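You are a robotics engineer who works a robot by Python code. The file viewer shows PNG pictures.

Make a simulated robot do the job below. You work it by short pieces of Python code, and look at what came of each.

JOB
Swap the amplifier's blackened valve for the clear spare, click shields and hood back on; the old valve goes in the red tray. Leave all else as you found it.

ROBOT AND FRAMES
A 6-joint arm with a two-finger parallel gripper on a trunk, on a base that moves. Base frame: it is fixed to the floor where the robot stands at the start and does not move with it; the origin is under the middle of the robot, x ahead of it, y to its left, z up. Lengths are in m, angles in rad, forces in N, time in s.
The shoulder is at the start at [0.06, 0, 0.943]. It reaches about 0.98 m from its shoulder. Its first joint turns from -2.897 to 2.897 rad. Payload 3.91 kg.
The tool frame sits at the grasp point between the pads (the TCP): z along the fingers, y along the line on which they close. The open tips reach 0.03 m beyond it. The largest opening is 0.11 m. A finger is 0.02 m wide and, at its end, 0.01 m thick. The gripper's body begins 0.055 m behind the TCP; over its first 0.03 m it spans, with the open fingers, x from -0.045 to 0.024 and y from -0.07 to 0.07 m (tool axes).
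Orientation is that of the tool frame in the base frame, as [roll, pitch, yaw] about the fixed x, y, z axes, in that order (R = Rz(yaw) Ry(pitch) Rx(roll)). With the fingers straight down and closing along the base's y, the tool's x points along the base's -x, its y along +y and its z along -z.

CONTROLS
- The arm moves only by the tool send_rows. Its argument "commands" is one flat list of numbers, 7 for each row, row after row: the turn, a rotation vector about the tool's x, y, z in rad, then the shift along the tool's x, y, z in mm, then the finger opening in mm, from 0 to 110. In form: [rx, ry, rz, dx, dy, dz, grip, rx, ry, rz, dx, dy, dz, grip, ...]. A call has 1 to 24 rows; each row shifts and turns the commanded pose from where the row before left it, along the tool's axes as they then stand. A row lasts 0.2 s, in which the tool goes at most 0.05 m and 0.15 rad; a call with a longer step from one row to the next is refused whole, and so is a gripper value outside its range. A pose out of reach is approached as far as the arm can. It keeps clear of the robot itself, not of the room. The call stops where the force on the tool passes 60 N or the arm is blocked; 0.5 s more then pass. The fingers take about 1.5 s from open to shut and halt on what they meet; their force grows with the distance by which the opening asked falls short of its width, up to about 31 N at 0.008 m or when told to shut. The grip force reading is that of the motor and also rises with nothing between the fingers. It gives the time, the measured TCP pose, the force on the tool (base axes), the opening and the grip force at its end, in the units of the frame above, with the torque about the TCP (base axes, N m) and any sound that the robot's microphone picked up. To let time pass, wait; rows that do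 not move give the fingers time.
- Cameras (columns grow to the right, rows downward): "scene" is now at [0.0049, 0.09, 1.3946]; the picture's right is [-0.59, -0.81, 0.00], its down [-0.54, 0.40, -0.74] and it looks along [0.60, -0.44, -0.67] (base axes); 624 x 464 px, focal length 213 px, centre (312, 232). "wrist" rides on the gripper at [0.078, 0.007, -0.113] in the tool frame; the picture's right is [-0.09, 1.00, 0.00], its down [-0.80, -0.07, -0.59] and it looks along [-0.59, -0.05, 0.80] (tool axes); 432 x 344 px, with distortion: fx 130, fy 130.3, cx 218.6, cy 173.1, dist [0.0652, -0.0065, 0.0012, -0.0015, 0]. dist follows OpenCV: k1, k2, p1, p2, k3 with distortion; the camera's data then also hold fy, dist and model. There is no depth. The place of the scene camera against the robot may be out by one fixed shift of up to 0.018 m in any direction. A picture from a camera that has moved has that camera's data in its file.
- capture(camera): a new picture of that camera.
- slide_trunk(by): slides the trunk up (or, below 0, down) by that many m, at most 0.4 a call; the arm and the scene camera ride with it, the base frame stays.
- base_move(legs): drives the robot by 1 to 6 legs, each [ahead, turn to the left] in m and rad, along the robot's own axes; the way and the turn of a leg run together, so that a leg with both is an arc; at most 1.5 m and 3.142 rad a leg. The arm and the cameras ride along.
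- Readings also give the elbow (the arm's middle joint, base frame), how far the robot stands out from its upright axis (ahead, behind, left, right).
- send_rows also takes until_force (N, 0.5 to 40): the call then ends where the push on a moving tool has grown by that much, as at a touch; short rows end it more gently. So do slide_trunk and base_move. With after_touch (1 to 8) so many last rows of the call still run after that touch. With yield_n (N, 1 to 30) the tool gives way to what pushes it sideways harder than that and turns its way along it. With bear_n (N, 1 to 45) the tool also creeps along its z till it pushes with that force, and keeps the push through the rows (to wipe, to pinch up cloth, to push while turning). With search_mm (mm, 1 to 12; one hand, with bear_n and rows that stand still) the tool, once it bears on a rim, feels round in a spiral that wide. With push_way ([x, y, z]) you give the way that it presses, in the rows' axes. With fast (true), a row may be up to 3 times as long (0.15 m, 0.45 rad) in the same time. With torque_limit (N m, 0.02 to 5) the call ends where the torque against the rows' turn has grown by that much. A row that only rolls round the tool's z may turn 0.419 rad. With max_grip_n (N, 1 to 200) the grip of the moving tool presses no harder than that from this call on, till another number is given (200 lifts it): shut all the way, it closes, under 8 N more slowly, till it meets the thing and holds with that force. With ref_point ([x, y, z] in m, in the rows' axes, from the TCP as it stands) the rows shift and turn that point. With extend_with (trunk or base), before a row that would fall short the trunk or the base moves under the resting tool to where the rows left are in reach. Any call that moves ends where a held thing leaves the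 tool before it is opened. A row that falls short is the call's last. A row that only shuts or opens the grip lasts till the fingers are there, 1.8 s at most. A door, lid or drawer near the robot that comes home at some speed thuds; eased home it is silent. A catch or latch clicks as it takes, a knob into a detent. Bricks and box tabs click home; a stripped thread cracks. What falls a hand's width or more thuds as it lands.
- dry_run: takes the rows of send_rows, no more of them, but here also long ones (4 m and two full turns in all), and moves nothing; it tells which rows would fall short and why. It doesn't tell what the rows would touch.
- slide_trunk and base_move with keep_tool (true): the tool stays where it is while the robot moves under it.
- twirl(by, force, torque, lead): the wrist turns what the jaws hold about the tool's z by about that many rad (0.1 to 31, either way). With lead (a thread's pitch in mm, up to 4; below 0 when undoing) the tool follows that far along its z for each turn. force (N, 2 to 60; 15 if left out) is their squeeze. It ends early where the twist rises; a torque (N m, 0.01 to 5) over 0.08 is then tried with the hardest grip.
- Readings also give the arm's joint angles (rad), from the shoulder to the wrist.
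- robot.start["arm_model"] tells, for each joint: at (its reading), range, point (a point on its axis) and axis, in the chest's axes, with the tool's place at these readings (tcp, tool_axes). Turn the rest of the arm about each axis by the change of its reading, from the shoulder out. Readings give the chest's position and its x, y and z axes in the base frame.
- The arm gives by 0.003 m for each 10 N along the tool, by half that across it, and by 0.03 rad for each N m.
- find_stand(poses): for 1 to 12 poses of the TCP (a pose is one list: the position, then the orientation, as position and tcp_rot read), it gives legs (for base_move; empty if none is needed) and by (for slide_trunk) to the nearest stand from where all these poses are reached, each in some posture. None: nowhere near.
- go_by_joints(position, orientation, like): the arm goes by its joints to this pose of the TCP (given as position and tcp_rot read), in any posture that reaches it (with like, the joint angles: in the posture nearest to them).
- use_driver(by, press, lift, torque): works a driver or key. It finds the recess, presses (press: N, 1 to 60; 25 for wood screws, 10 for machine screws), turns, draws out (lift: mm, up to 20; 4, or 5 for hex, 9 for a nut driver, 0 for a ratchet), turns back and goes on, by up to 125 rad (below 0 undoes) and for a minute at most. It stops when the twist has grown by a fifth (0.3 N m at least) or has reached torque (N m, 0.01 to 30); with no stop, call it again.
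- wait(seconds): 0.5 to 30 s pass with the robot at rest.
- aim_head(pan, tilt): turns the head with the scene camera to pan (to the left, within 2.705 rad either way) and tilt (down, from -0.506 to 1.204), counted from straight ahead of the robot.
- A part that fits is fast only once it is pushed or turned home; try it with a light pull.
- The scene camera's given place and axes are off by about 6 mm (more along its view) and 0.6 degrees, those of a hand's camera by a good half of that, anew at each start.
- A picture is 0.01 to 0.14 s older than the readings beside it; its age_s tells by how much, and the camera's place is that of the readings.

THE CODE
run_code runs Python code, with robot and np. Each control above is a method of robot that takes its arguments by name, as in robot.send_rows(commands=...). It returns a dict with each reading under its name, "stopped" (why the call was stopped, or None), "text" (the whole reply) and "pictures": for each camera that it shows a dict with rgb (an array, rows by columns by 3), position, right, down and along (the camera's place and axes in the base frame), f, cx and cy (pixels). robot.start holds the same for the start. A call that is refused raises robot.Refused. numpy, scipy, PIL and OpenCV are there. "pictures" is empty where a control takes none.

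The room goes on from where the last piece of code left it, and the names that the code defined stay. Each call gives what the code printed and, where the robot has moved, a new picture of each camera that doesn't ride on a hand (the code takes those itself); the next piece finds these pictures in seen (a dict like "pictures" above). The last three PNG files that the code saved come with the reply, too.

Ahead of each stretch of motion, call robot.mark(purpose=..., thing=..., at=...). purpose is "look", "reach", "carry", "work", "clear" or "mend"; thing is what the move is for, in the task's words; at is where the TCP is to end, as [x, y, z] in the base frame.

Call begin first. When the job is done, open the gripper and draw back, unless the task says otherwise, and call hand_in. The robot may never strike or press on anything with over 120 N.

Request:
begin()

```text
The code runs in /workdir/runs/start0.
clock: 0.0
position: [0.3634, -0.2288, 1.0714]
tcp_rot: [3.141, 0.0, -3.141]
wrist_force: [0.2, 0.6, -0.1]
wrist_torque: [0.01, 0.0, -0.01]
gripper_width: 0.1099
finger_force: 0.0
joint angles: [0.644, -0.059, 0.0, 1.915, 0.0, 1.286, -0.644]
elbow: [0.0705, -0.0063, 1.3459]
trunk travel left (down, up): [-0.368, 0.242]
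robot x, y, heading: [0.0036, -0.0007, 0.001]
stands out: [0.418, 0.26, 0.263, 0.298]
chest position: [0.0005, -0.0005, 0.9427]
chest axes: [[1.0, 0.0, 0.0], [0.0, 1.0, 0.0], [0.0, 0.0, 1.0]]
head pan, tilt: [-0.635, 0.738]
at 0 s; pictures: scene
```

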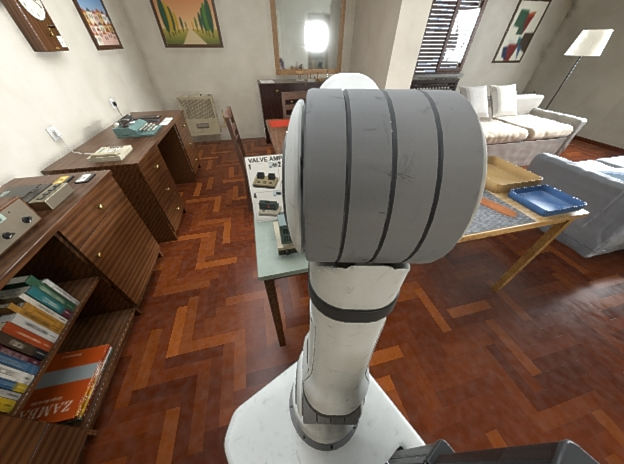

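```python
from PIL import Image
import json
print({k:(v if k!='pictures' else list(v)) for k,v in robot.start.items()})
def save(p,name,scale=2,crop=None):
    im=Image.fromarray(p['rgb'] if isinstance(p,dict) else p)
    if crop: im=im.crop(crop)
    im=im.resize((int(im.width*scale),int(im.height*scale)),Image.LANCZOS)
    im.save(name)
r=robot.capture(camera='wrist')
w0=r['pictures']['wrist']
print({k:v for k,v in w0.items() if k!='rgb'})
save(w0,'w0.png',3)
s0=robot.start['pictures']['scene']
print({k:v for k,v in s0.items() if k!='rgb'})
save(s0,'s0.png',2)
```

```text
{'stopped': None, 'text': 'clock: 0.0\nposition: [0.3634, -0.2288, 1.0714]\ntcp_rot: [3.141, 0.0, -3.141]\nwrist_force: [0.2, 0.6, -0.1]\nwrist_torque: [0.01, 0.0, -0.01]\ngripper_width: 0.1099\nfinger_force: 0.0\njoint angles: [0.644, -0.059, 0.0, 1.915, 0.0, 1.286, -0.644]\nelbow: [0.0705, -0.0063, 1.3459]\ntrunk travel left (down, up): [-0.368, 0.242]\nrobot x, y, heading: [0.0036, -0.0007, 0.001]\nstands out: [0.418, 0.26, 0.263, 0.298]\nchest position: [0.0005, -0.0005, 0.9427]\nchest axes: [[1.0, 0.0, 0.0], [0.0, 1.0, 0.0], [0.0, 0.0, 1.0]]\nhead pan, tilt: [-0.635, 0.738]', 'clock': 0.0, 'position': [0.3634, -0.2288, 1.0714], 'tcp_rot': [3.141, 0.0, -3.141], 'wrist_force': [0.2, 0.6, -0.1], 'wrist_torque': [0.01, 0.0, -0.01], 'gripper_width': 0.1099, 'finger_force': 0.0, 'joint angles': [0.644, -0.059, 0.0, 1.915, 0.0, 1.286, -0.644], 'elbow': [0.0705, -0.0063, 1.3459], 'trunk travel left (down, up)': [-0.368, 0.242], 'robot x, y, heading': [0.0036, -0.0007, 0.001], 'stands out': [0.418, 0.26, 0.263, 0.298], 'chest position': [0.0005, -0.0005, 0.9427], 'chest axes': [[1.0, 0.0, 0.0], [0.0, 1.0, 0.0], [0.0, 0.0, 1.0]], 'head pan, tilt': [-0.635, 0.738], 'pictures': ['scene', 'wrist'], 'arm_model':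 {'at': [0.64315, -0.05917, 0.0, 1.9141, -0.00017, 1.28648, -0.64333], 'range': [[-2.86234, 2.86234], [-1.46608, 2.05949], [0.0, 0.0], [0.03491, 2.56563], [-2.86234, 2.86234], [-2.00713, 2.00713], [-3.00197, 3.00197]], 'point': [[0.06, 0.0, -0.1598], [0.06, 0.0, 0.0002], [0.0543, 0.0042, 0.1199], [0.0712, -0.0085, 0.4017], [0.1707, -0.083, 0.4048], [0.3639, -0.2278, 0.3342], [0.3639, -0.2278, 0.2642]], 'axis': [[0.0, 0.0, -1.0], [0.5998, 0.8002, 0.0], [0.0, 0.0, 0.0], [0.5998, 0.8002, 0.0], [0.7681, -0.5757, -0.2804], [0.5998, 0.8002, -0.0001], [0.0, -0.0001, -1.0]], 'slides': [False, False, False, False, False, False, False], 'tcp': [0.3639, -0.2279, 0.1292], 'tool_axes': [[-1.0, -0.0001, 0.0], [-0.0001, 1.0, -0.0001], [0.0, -0.0001, -1.0]]}}
{'position': array([ 0.2859, -0.2204,  1.1837]), 'right': array([ 8.85e-02,  9.96e-01, -9.00e-04]), 'down': array([ 0.8017, -0.0707,  0.5935]), 'along': array([ 0.5911, -0.0532, -0.8048]), 'f': 130.0, 'cx': 218.6, 'cy': 173.1, 'fy': 130.3, 'dist': array([ 0.0652, -0.0065,  0.0012, -0.0015,  0.    ]), 'model': 'radial', 'age_s': 0.045}
{'position': array([0.0049, 0.09  , 1.3946]), 'right': array([-0.593 , -0.8052,  0.    ]), 'down': array([-0.5418,  0.399 , -0.7397]), 'along': array([ 0.5956, -0.4387, -0.6729]), 'f': 212.6, 'cx': 312.0, 'cy': 232.0, 'age_s': 0.041}
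at 0 s; pictures: w0.png, s0.png
```

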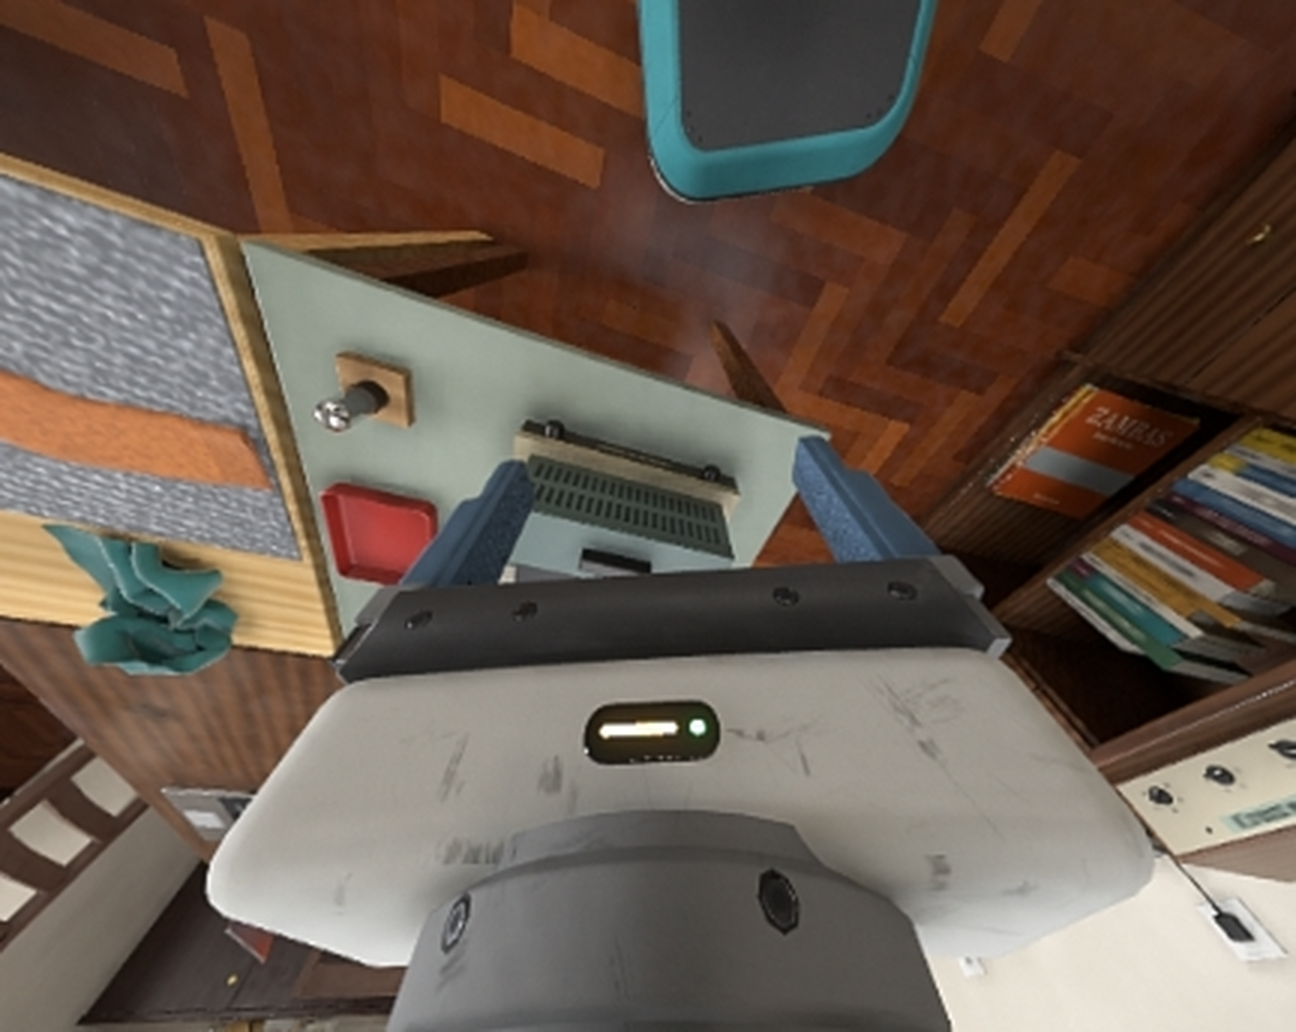

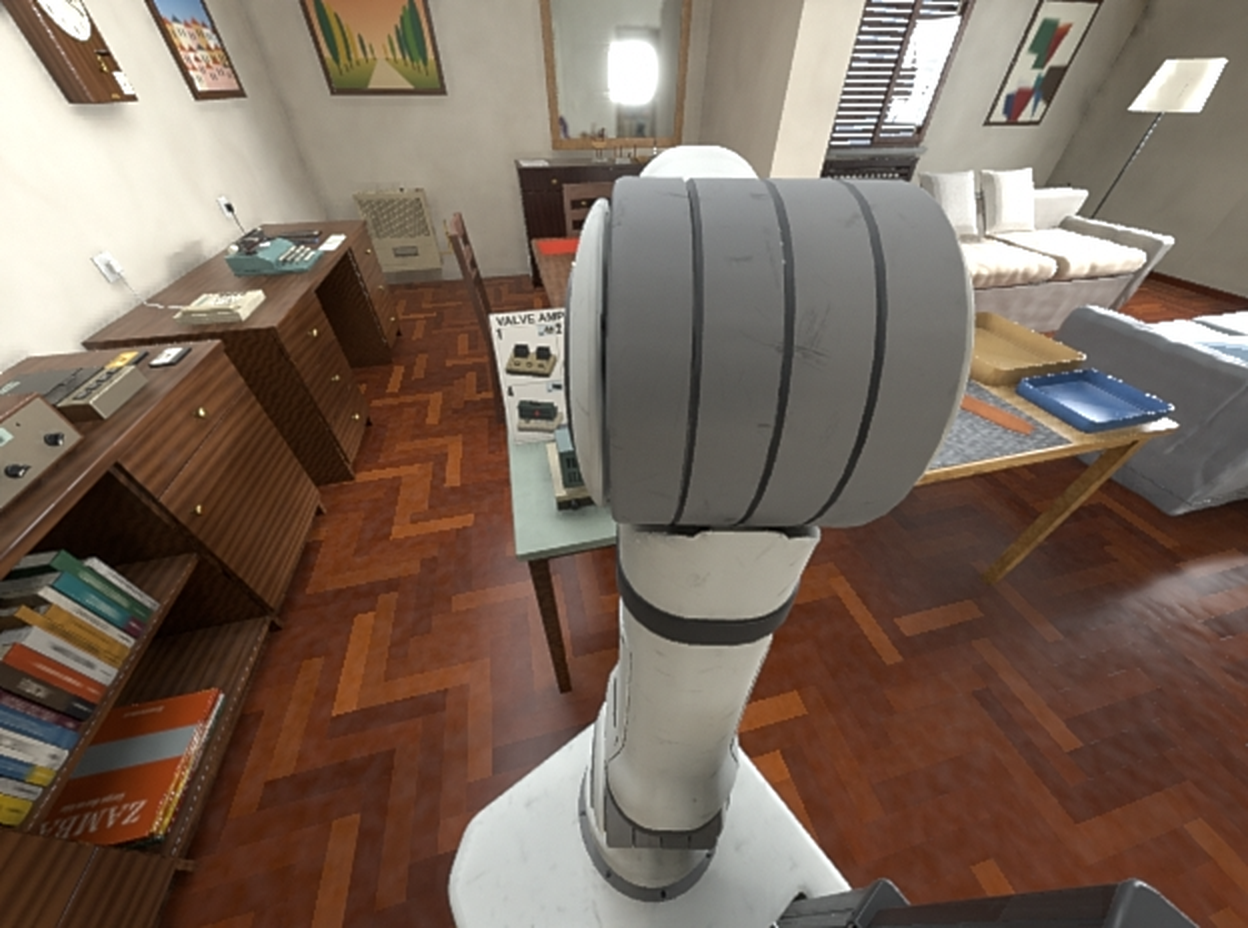

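```python
import cv2
from scipy.spatial.transform import Rotation as Rot
def ray(p,u,v):
    if 'dist' in p:
        K=np.array([[p['f'],0,p['cx']],[0,p['fy'],p['cy']],[0,0,1]])
        x,y=cv2.undistortPointsIter(np.array([[[u,v]]],float),K,np.array(p['dist']),None,None,(cv2.TERM_CRITERIA_COUNT|cv2.TERM_CRITERIA_EPS,100,1e-9))[0,0]
    else:
        x,y=(u-p['cx'])/p['f'],(v-p['cy'])/p['f']
    d=x*np.array(p['right'])+y*np.array(p['down'])+np.array(p['along'])
    return np.array(p['position']),d/np.linalg.norm(d)
def onz(p,u,v,z):
    o,d=ray(p,u,v); return o+d*(z-o[2])/d[2]
def proj(p,X):
    X=np.atleast_2d(X)-np.array(p['position'])
    c=np.stack([X@p['right'],X@p['down'],X@p['along']],1)
    if 'dist' in p:
        K=np.array([[p['f'],0,p['cx']],[0,p['fy'],p['cy']],[0,0,1]])
        return cv2.projectPoints(c,np.zeros(3),np.zeros(3),K,np.array(p['dist']))[0][:,0]
    return np.stack([c[:,0]/c[:,2]*p['f']+p['cx'],c[:,1]/c[:,2]*p['f']+p['cy']],1)
def tri(*obs):
    A=np.zeros((3,3));b=np.zeros(3);rs=[]
    for p,u,v in obs:
        o,d=ray(p,u,v);M=np.eye(3)-np.outer(d,d);A+=M;b+=M@o;rs.append((o,M))
    X=np.linalg.solve(A,b)
    return X,[float(np.linalg.norm(M@(X-o))) for o,M in rs]
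np.set_printoptions(precision=4,suppress=True)
print(tri((w0,830/3,433/3),(s0,517/2,555/2)))
for z in (0.72,0.75):
    for n,(u,v) in dict(cornerL=(830,433),cornerR=(243,240),spare=(375,390),tray=(380,535),ampFL=(738,492),ampFR=(520,435)).items():
        print(z,n,onz(w0,u/3,v/3,z))
save(w0,'a.png',6,(90,110,290,220))
save(s0,'b.png',8,(230,140,320,290))
```

```text
(array([ 0.5027, -0.029 ,  0.7374]), [0.0005368859731911222, 0.0005368859731910952])
0.72 cornerL [ 0.5118 -0.0212  0.72  ]
0.72 cornerR [ 0.2754 -0.6001  0.72  ]
0.72 spare [ 0.4135 -0.5569  0.72  ]
0.72 tray [ 0.619  -0.6584  0.72  ]
0.72 ampFL [ 0.5893 -0.1321  0.72  ]
0.72 ampFR [ 0.4798 -0.4101  0.72  ]
0.75 cornerL [ 0.4972 -0.0341  0.75  ]
0.75 cornerR [ 0.276  -0.5756  0.75  ]
0.75 spare [ 0.4052 -0.5351  0.75  ]
0.75 tray [ 0.5974 -0.6301  0.75  ]
0.75 ampFL [ 0.5697 -0.1378  0.75  ]
0.75 ampFR [ 0.4673 -0.3978  0.75  ]
at 0 s; pictures: a.png, b.png
```

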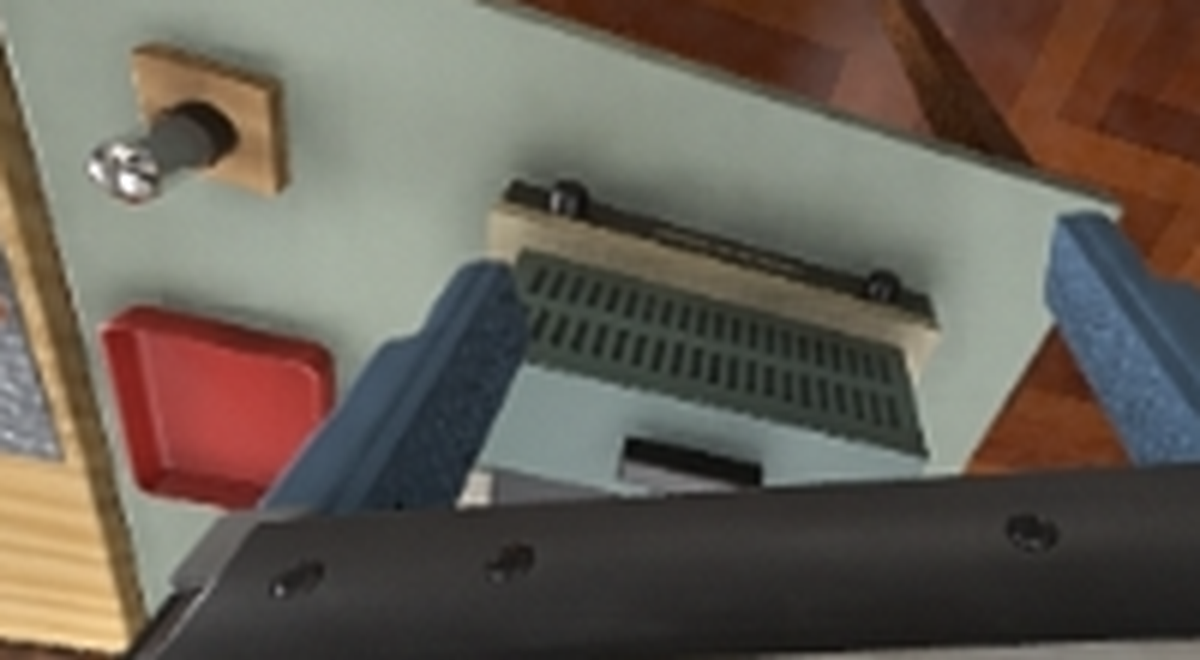

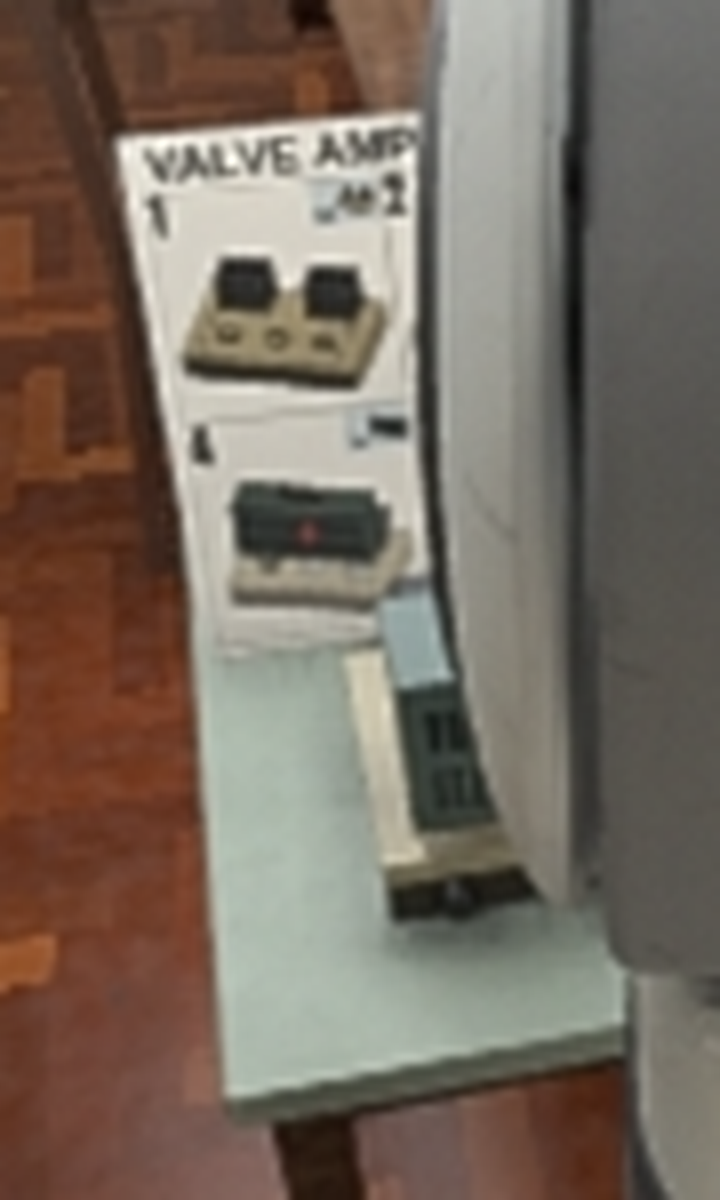

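```python
for z in (0.2,0.3):
    print(z,[onz(w0,u/3,v/3,z) for u,v in [(690,203),(860,183),(650,160),(920,110)]])
for z in (0.65,0.72,0.78):
    print(z,[onz(s0,u/2,v/2,z) for u,v in [(590,728),(470,820),(450,880),(742,748),(850,885)]])
th=-0.387
def down_rpy(yaw): return [np.pi,0,np.pi+yaw]
print(robot.find_stand(poses=[[0.61,-0.645,0.85]+down_rpy(th),[0.6,-0.3,0.85]+down_rpy(th),[0.41,-0.545,0.85]+down_rpy(th),[0.6,-0.3,1.05]+down_rpy(th)]))
```

```text
0.2 [array([ 0.264 , -0.1527,  0.2   ]), array([0.2693, 0.1621, 0.2   ]), array([ 0.1998, -0.2234,  0.2   ]), array([0.1887, 0.2389, 0.2   ])]
0.3 [array([ 0.2662, -0.1596,  0.3   ]), array([0.271 , 0.1232, 0.3   ]), array([ 0.2085, -0.2231,  0.3   ]), array([0.1986, 0.1922, 0.3   ])]
0.65 [array([0.2066, 0.0068, 0.65  ]), array([0.2105, 0.1977, 0.65  ]), array([0.1692, 0.2399, 0.65  ]), array([ 0.049 , -0.1625,  0.65  ]), array([-0.1308, -0.1599,  0.65  ])]
0.72 [array([0.1876, 0.0146, 0.72  ]), array([0.1911, 0.1876, 0.72  ]), array([0.1538, 0.2258, 0.72  ]), array([ 0.0449, -0.1387,  0.72  ]), array([-0.118 , -0.1364,  0.72  ])]
0.78 [array([0.1714, 0.0213, 0.78  ]), array([0.1746, 0.1789, 0.78  ]), array([0.1405, 0.2137, 0.78  ]), array([ 0.0413, -0.1184,  0.78  ]), array([-0.1071, -0.1163,  0.78  ])]
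{'stopped': None, 'text': 'legs: [[0.0, -0.983], [0.2704, 0.0], [0.0, 0.983]]\nby: 0.0', 'legs': [[0.0, -0.983], [0.2704, 0.0], [0.0, 0.983]], 'by': 0.0, 'pictures': {}}
at 0 s; pictures: scene
```

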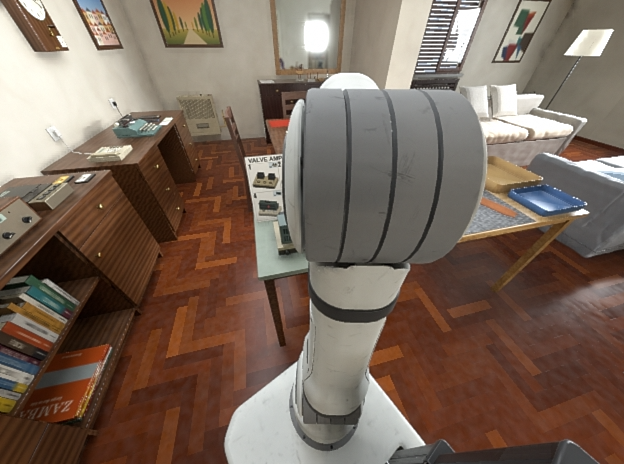

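```python
robot.mark(purpose='reach',thing='amplifier',at=[0.22,-0.486,1.07])
r=robot.base_move(legs=[[0,-0.7],[0.12,0]])
print(r['text'])
robot.mark(purpose='look',thing='amplifier and its card',at=r['position'])
r=robot.aim_head(pan=0.05,tilt=0.7)
print(r['text'])
s1=robot.capture(camera='scene')['pictures']['scene']
w1=robot.capture(camera='wrist')['pictures']['wrist']
print({k:v for k,v in s1.items() if k!='rgb'})
save(w1,'w.png',3);save(s1,'s.png',2)
```

```text
clock: 3.7
position: [0.2082, -0.4902, 1.0726]
tcp_rot: [-3.141, 0.002, 2.417]
wrist_force: [0.2, -0.2, 0.4]
wrist_torque: [-0.03, -0.02, -0.02]
gripper_width: 0.1099
finger_force: 0.1
joint angles: [0.644, -0.061, 0.0, 1.915, 0.0, 1.286, -0.644]
elbow: [0.1371, -0.1308, 1.3444]
trunk travel left (down, up): [-0.368, 0.242]
robot x, y, heading: [0.0854, -0.0774, -0.733]
stands out: [0.418, 0.26, 0.263, 0.298]
chest position: [0.0887, -0.078, 0.9426]
chest axes: [[0.7473, -0.6645, 0.0002], [0.6645, 0.7473, 0.0], [-0.0001, 0.0002, 1.0]]
head pan, tilt: [-0.635, 0.738]
clock: 5.2
position: [0.2083, -0.4903, 1.0725]
tcp_rot: [-3.141, 0.002, 2.417]
wrist_force: [0.5, 0.7, 0.4]
wrist_torque: [-0.01, -0.02, -0.02]
gripper_width: 0.1099
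finger_force: 0.1
joint angles: [0.644, -0.061, 0.0, 1.915, 0.0, 1.286, -0.644]
elbow: [0.1371, -0.1308, 1.3444]
trunk travel left (down, up): [-0.368, 0.242]
robot x, y, heading: [0.0854, -0.0773, -0.733]
stands out: [0.418, 0.26, 0.263, 0.298]
chest position: [0.0888, -0.0781, 0.9426]
chest axes: [[0.7473, -0.6645, 0.0], [0.6645, 0.7473, 0.0], [0.0, 0.0, 1.0]]
head pan, tilt: [0.051, 0.7]
{'position': array([0.2113, 0.0204, 1.3985]), 'right': array([-0.6252, -0.7805,  0.    ]), 'down': array([-0.5028,  0.4027, -0.7649]), 'along': array([ 0.597 , -0.4782, -0.6442]), 'f': 212.6, 'cx': 312.0, 'cy': 232.0, 'age_s': 0.036}
at 5 s; pictures: scene, w.png, s.png
```

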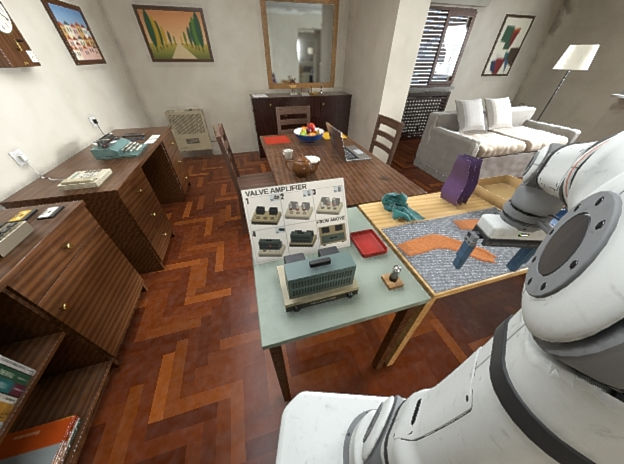

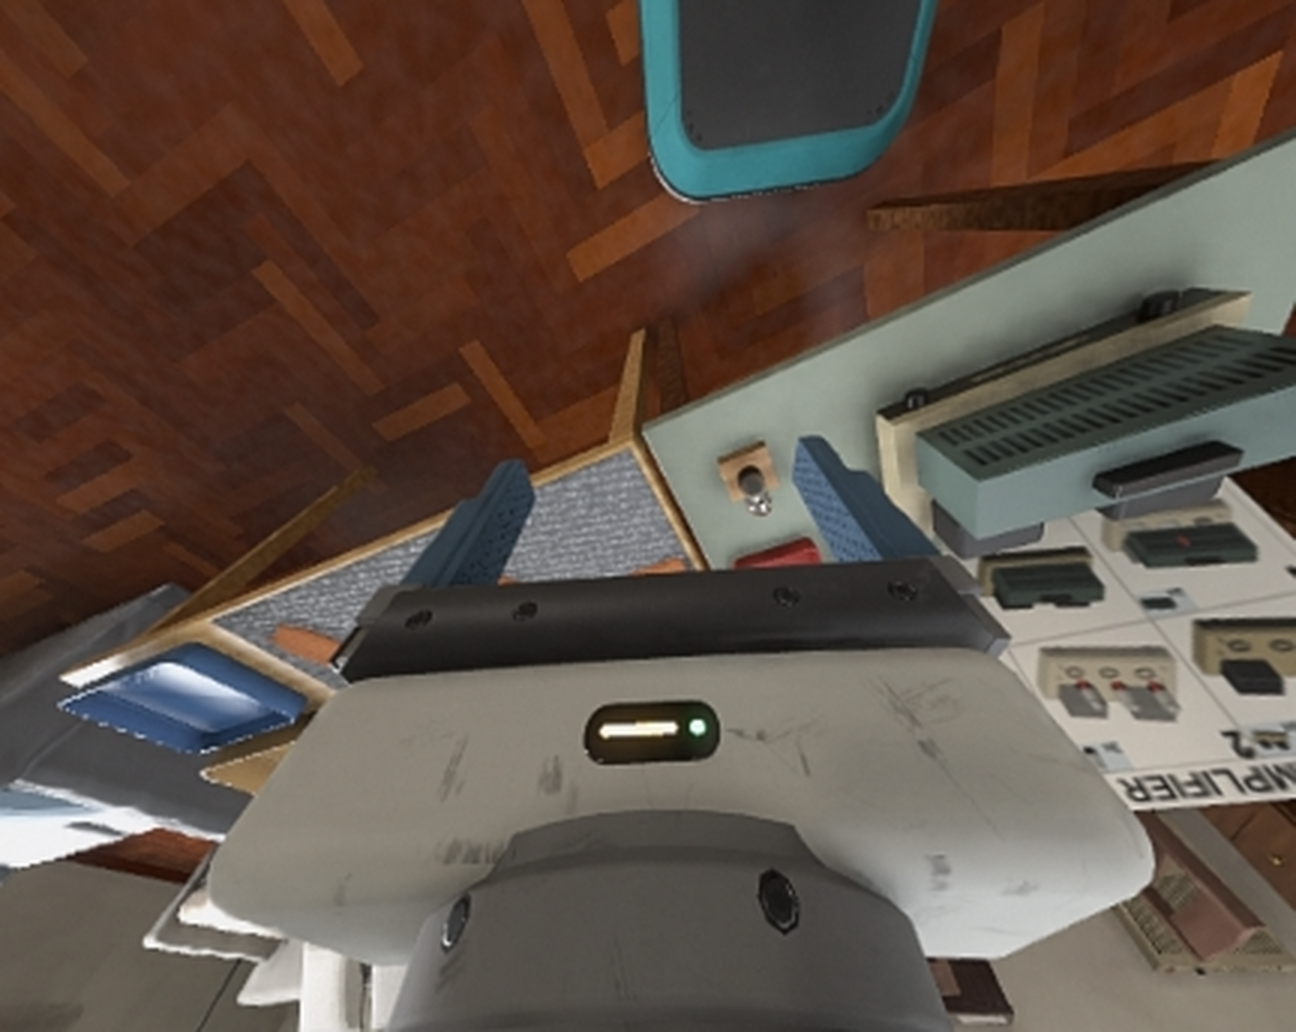

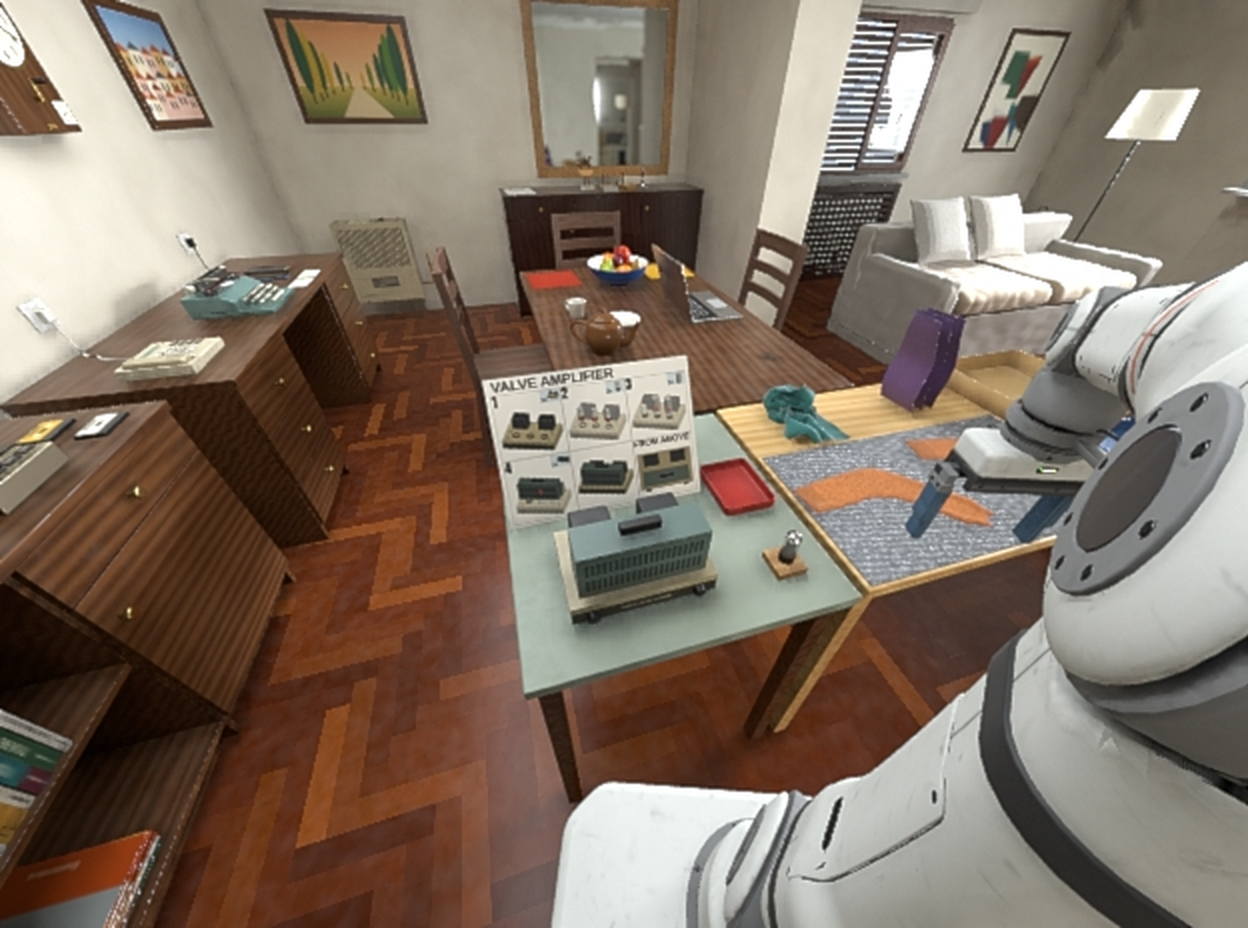

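```python
def cap(cam,n=6):
    ps=[robot.capture(camera=cam)['pictures'][cam] for i in range(n)]
    p=dict(ps[-1]);p['rgb']=np.clip(np.mean([q['rgb'].astype(float) for q in ps],0)+.5,0,255).astype(np.uint8)
    return p
s1=cap('scene');w1=cap('wrist')
save(s1,'a.png',11,(236,172,356,270))
save(s1,'b.png',8,(250,220,440,355))
save(w1['rgb'][::-1,::-1],'c.png',6,(0,60,230,260))
```

```text
at 5 s; pictures: a.png, b.png, c.png
```

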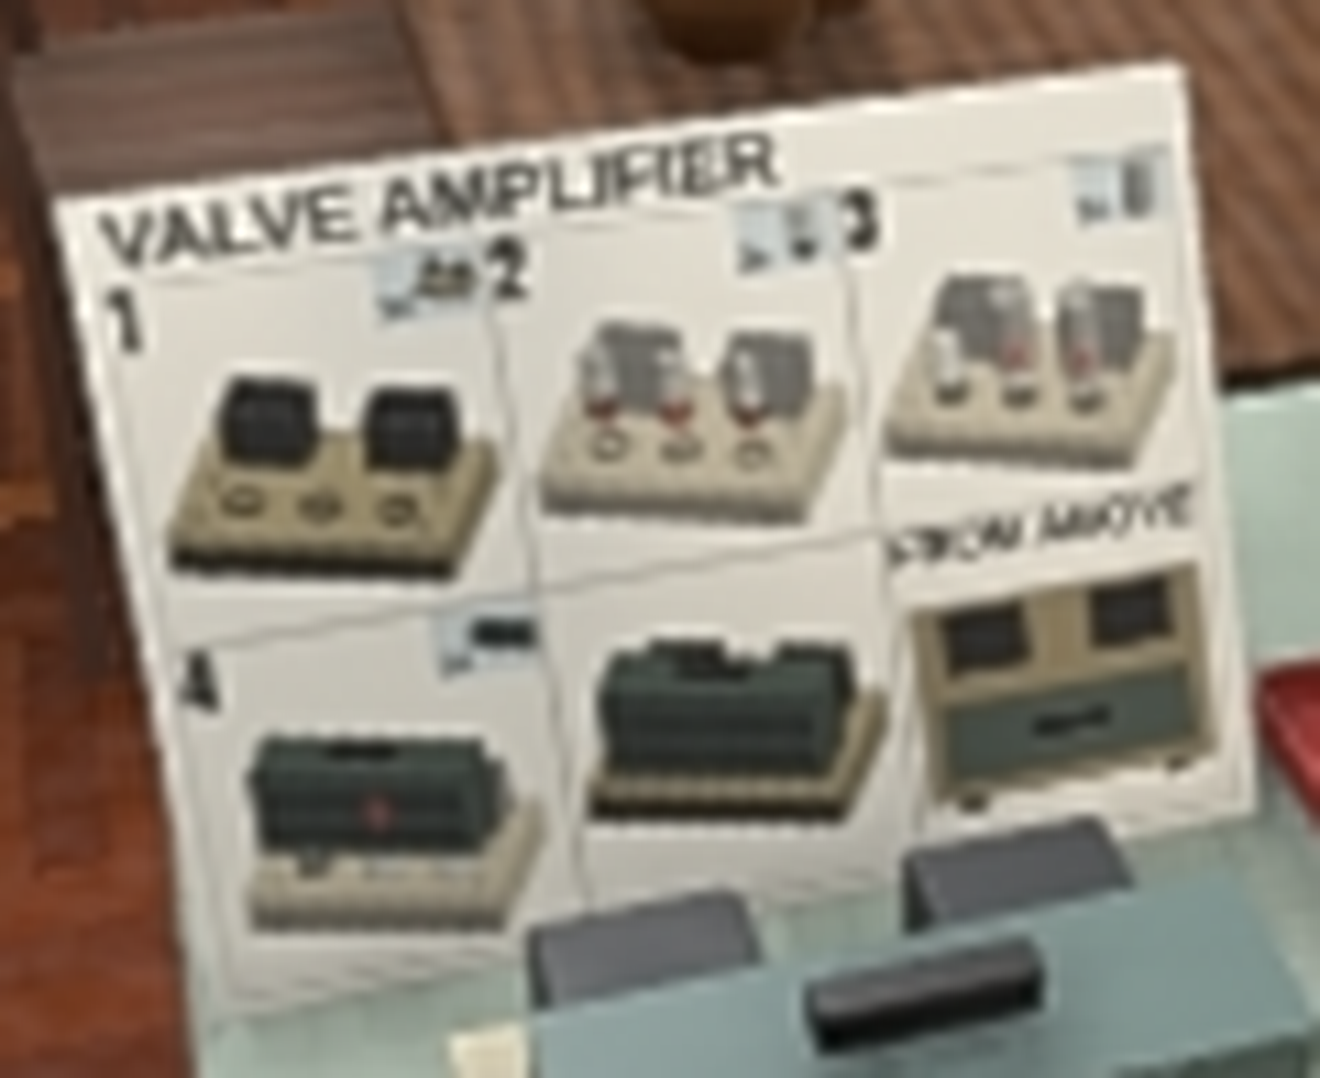

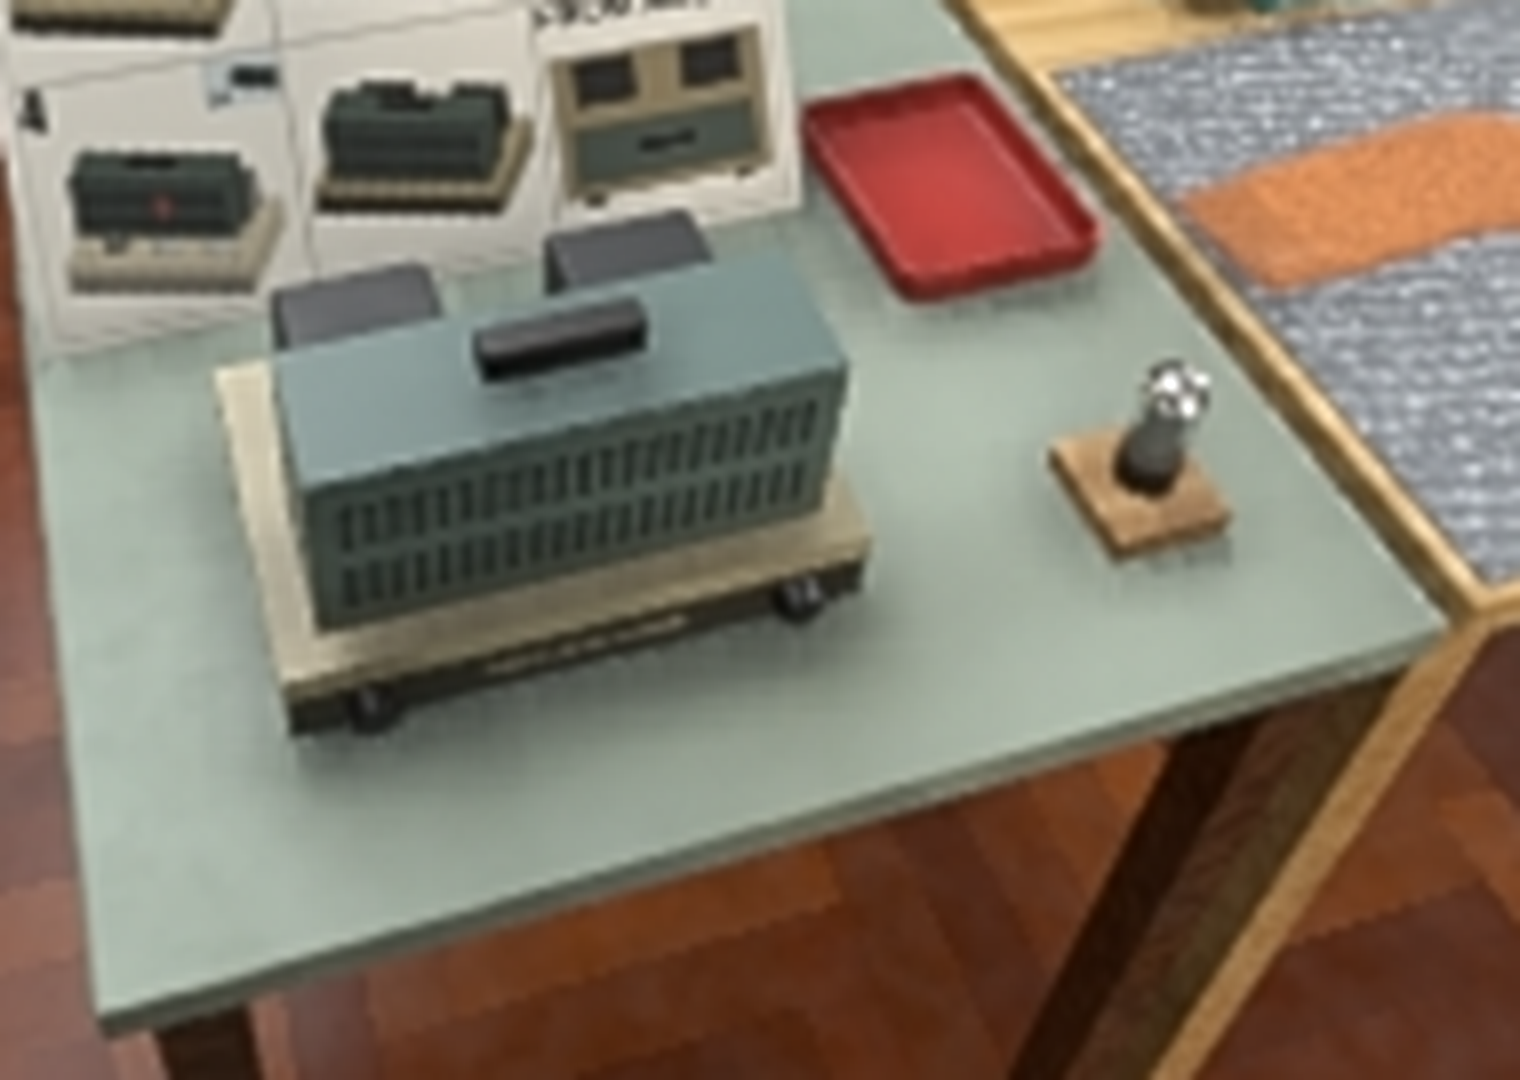

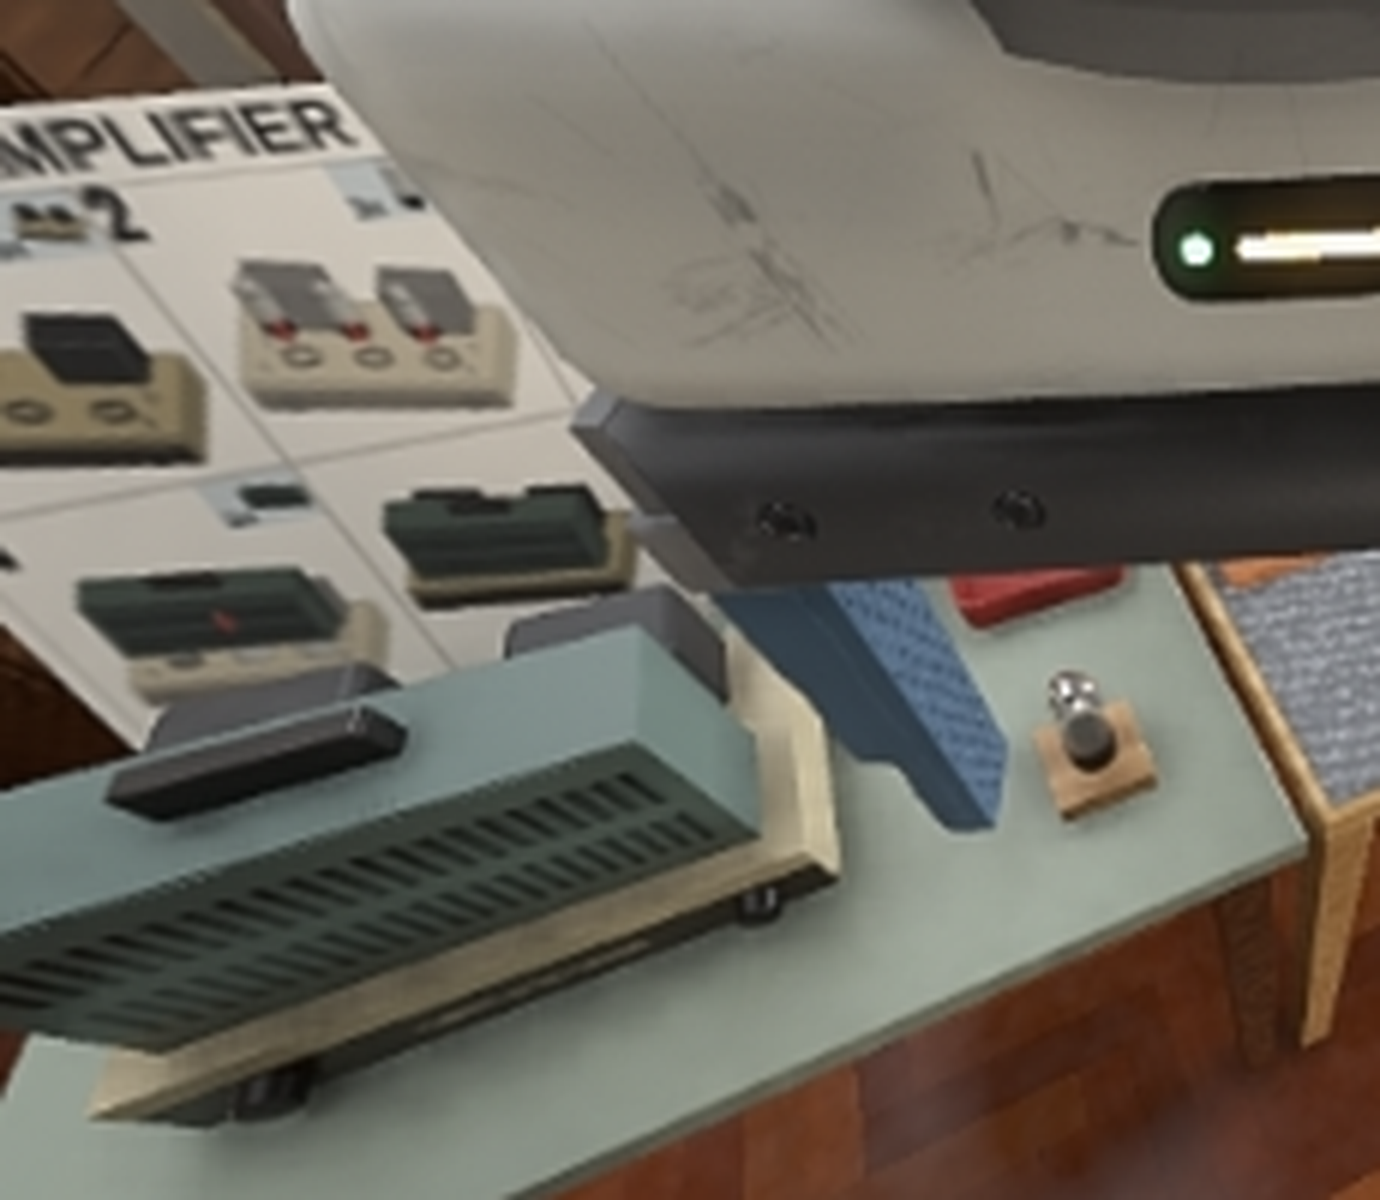

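```python
S1=lambda U,V:(s1,250+U/8,220+V/8)
W1=lambda U,V:(w1,432-U/6-.5,344-60-V/6-.5)
W0=lambda U,V:(w0,90+U/6-.5,110+V/6-.5)
th=-0.387
def Rz(a): return Rot.from_euler('z',a).as_matrix()
def T(X): return np.array(X)@Rz(th)   # base->table frame
def B(X): return np.array(X)@Rz(th).T
F=dict(hoodTFL=[S1(305,490),W0(928,458)],hoodTFR=[S1(847,360),W1(635,738)],hoodTBR=[S1(783,247),W1(642,622)],
hoodBFL=[S1(322,632),W1(162,1052),W0(902,348)],hoodBFR=[S1(820,512),W1(760,835),W0(520,248)],
chFL=[S1(283,686),W1(88,1116),W0(940,328)],chFR=[S1(872,538),W1(838,875),W0(492,207)],
tabFL=[S1(100,1015),W0(1120,208)],tabFR=[S1(1447,627),W1(1308,840),(w0,243/3-.5,240/3-.5)],
stBL=[S1(1050,445),W1(1035,735),W0(277,193)],stFL=[S1(1120,545),W1(1062,810),W0(277,88)],stFR=[S1(1232,515),W1(1157,772),W0(135,50)],
spTop=[S1(1178,390),W1(1073,692),W0(122,170)],hanL=[S1(476,340),W1(112,790),W0(762,490)],hanR=[S1(643,308),W1(390,720),W0(622,470)])
for k,v in F.items():
    X,e=tri(*v);print(k,T(X),np.round(np.array(e)*1000,1))
for U,V in [(803,105),(975,72),(1105,235),(905,280)]: print('tray',T(onz(*S1(U,V),0.76)))
for U,V in [(45,355),(800,205)]: print('card',T(onz(*S1(U,V),0.74)))
print('hoodTBL',T(onz(*S1(272,355),0.885)))
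print('cardTL',T(tri((s1,236+55/11,172+203/11),(s0,230+118/8,140+137/8))[0]))
```

```text
hoodTFL [0.5785 0.0564 0.8861] [1.9 1.9]
hoodTFR [ 0.5847 -0.165   0.8823] [4.1 4.1]
hoodTBR [ 0.6521 -0.1674  0.8827] [5.7 5.7]
hoodBFL [0.5791 0.0557 0.7913] [1.5 2.5 1.3]
hoodBFR [ 0.5817 -0.1683  0.7862] [5.7 4.3 4.8]
chFL [0.5621 0.0746 0.7882] [2.1 3.9 2.9]
chFR [ 0.5695 -0.1916  0.7619] [3.9 7.6 5.6]
tabFL [0.4792 0.164  0.7341] [1.4 1.4]
tabFR [ 0.4826 -0.4451  0.7202] [6.9 2.9 6.6]
stBL [ 0.6122 -0.3104  0.7446] [6.7 3.7 5.7]
stFL [ 0.5541 -0.3115  0.7398] [4.4 4.9 3.9]
stFR [ 0.5543 -0.3732  0.741 ] [7.  4.6 5.8]
spTop [ 0.581  -0.3413  0.813 ] [8.6 5.4 6.2]
hanL [ 0.6125 -0.0205  0.9063] [1.8 4.1 3.4]
hanR [ 0.6194 -0.0903  0.8996] [4.1 2.4 1.7]
tray [ 0.8565 -0.2851  0.76  ]
tray [ 0.8552 -0.3954  0.76  ]
tray [ 0.7129 -0.3945  0.76  ]
tray [ 0.7133 -0.2775  0.76  ]
card [0.8067 0.1546 0.74  ]
card [ 0.7987 -0.2596  0.74  ]
hoodTBL [0.6448 0.0559 0.885 ]
cardTL [0.9572 0.1513 0.9975]
at 5 s; pictures: none, as the robot has not moved
```

```python
from scipy.spatial.transform import Slerp
last=r
def pose(r=None):
    r=r or last
    return np.array(r['position']),Rot.from_euler('xyz',r['tcp_rot'])
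def RT(yawdeg):  # tool down, tool x (camera side) at this azimuth in table frame
    return Rot.from_euler('xyz',[np.pi,0,th+np.radians(yawdeg)])
def show(r):
    p,R=pose(r);Rm=Rz(th).T@R.as_matrix()
    print('t',r['clock'],'T',T(p),'yaw %.2f'%np.degrees(np.arctan2(Rm[1,0],Rm[0,0])),'zax',Rm[:,2],'F',np.round(T(r['wrist_force']),1),'M',np.round(T(r['wrist_torque']),2),'w',r['gripper_width'],'ff',r['finger_force'],'stop',r['stopped'])
    known=('clock','position','tcp_rot','wrist_force','wrist_torque','gripper_width','finger_force','joint angles','elbow','trunk travel','robot x','stands out','chest','head pan')
    for l in r['text'].split('\n'):
        if not l.startswith(known): print('   >',l)
def plan(pts,R1=None,grip=None,step=0.04,rstep=0.13,rad=0.04,rspan=(0,1),g0=None,gspan=(0,1),start=None,ease=True):
    p0,R0=start or pose()
    P=[p0]+[B(q) for q in pts]
    R1=R0 if R1 is None else R1
    D=[P[0]]
    for i in range(1,len(P)-1):
        a,b,c=P[i-1],P[i],P[i+1]
        la,lc=np.linalg.norm(a-b),np.linalg.norm(c-b)
        ra=min(rad,la*(0.95 if i==1 else .5));rc=min(rad,lc*(0.95 if i==len(P)-2 else .5))
        A=b+(a-b)/la*ra;C=b+(c-b)/lc*rc
        D+=[(1-t)**2*A+2*t*(1-t)*b+t*t*C for t in np.linspace(0,1,15)]
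    D.append(P[-1]);D=np.array(D)
    s=np.r_[0,np.cumsum(np.linalg.norm(np.diff(D,axis=0),axis=1)+1e-12)];L=s[-1]
    sl=Slerp([0,1],Rot.concatenate([R0,R1]))
    for n in range(1,200):
        w=np.ones(n)
        if ease and n>=4: w[0]=w[-1]=.45
        if ease and n>=7: w[0]=w[-1]=.3;w[1]=w[-2]=.7
        u=np.cumsum(w)/w.sum()
        Q=np.stack([np.interp(u*L,s,D[:,k]) for k in range(3)],1)
        Rs=sl(np.clip((u-rspan[0])/(rspan[1]-rspan[0]),0,1))
        rows=[];p,R=p0,R0;ok=True
        for k in range(n):
            rv=(R.inv()*Rs[k]).as_rotvec();d=R.inv().apply(Q[k]-p)
            if np.linalg.norm(rv)>rstep or np.linalg.norm(d)>step+1e-9: ok=False;break
            g=grip if g0 is None else g0+(grip-g0)*np.clip((u[k]-gspan[0])/(gspan[1]-gspan[0]),0,1)
            rows.append(list(rv)+list(d*1000)+[float(g)]);p,R=Q[k],Rs[k]
        if ok: return rows
def send(rows,quiet=False,**kw):
    global last
    assert len(rows)<=24,len(rows)
    last=robot.send_rows(commands=[float(x) for row in rows for x in row],**kw)
    if not quiet: show(last)
    return last
def dry(rows): print(len(rows),robot.dry_run(commands=[float(x) for row in rows for x in row])['text'])
def mark(purpose,thing,at): robot.mark(purpose=purpose,thing=thing,at=[float(x) for x in B(at)])
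def flip(p): return p['rgb'][::-1,::-1]
show(last)
rows=plan([[0.59,-0.085,1.03],[0.614,-0.055,0.975]],RT(90),grip=50,g0=110,rad=0.08)
dry(rows)
mark('reach','hood',[0.614,-0.055,0.918])
send(rows)
print(last['text'],list(last['pictures']))
w2=cap('wrist');s2=cap('scene');r2=last
save(w2,'w.png',3)
```

```text
t 5.2 T [ 0.3779 -0.3754  1.0725] yaw 160.66 zax [ 0.0017 -0.0012 -1.    ] F [0.2 0.8 0.4] M [-0.   -0.02 -0.02] w 0.1099 ff 0.1 stop None
13 every row is in reach
t 8.3 T [ 0.6168 -0.054   0.975 ] yaw 89.84 zax [-0.0026  0.004  -1.    ] F [-0.5 -0.2  0.8] M [0.01 0.01 0.01] w 0.0488 ff 0.1 stop None
   > joints allow a turn about the tool's z of: [1.396, -4.538]
clock: 8.3
position: [0.5508, -0.2828, 0.975]
tcp_rot: [-3.139, -0.004, 1.181]
wrist_force: [-0.5, 0.0, 0.8]
wrist_torque: [0.01, 0.01, 0.01]
gripper_width: 0.0488
finger_force: 0.1
joint angles: [-0.349, 0.178, 0.0, 1.906, 0.003, 1.061, 1.583]
elbow: [0.233, -0.1575, 1.3298]
joints allow a turn about the tool's z of: [1.396, -4.538]
trunk travel left (down, up): [-0.368, 0.242]
robot x, y, heading: [0.0854, -0.0773, -0.733]
stands out: [0.542, 0.26, 0.263, 0.263]
chest position: [0.0889, -0.0781, 0.9426]
chest axes: [[0.7474, -0.6644, -0.0001], [0.6644, 0.7474, 0.0], [0.0001, 0.0, 1.0]]
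head pan, tilt: [0.052, 0.7] []
at 8 s; pictures: scene, w.png
```

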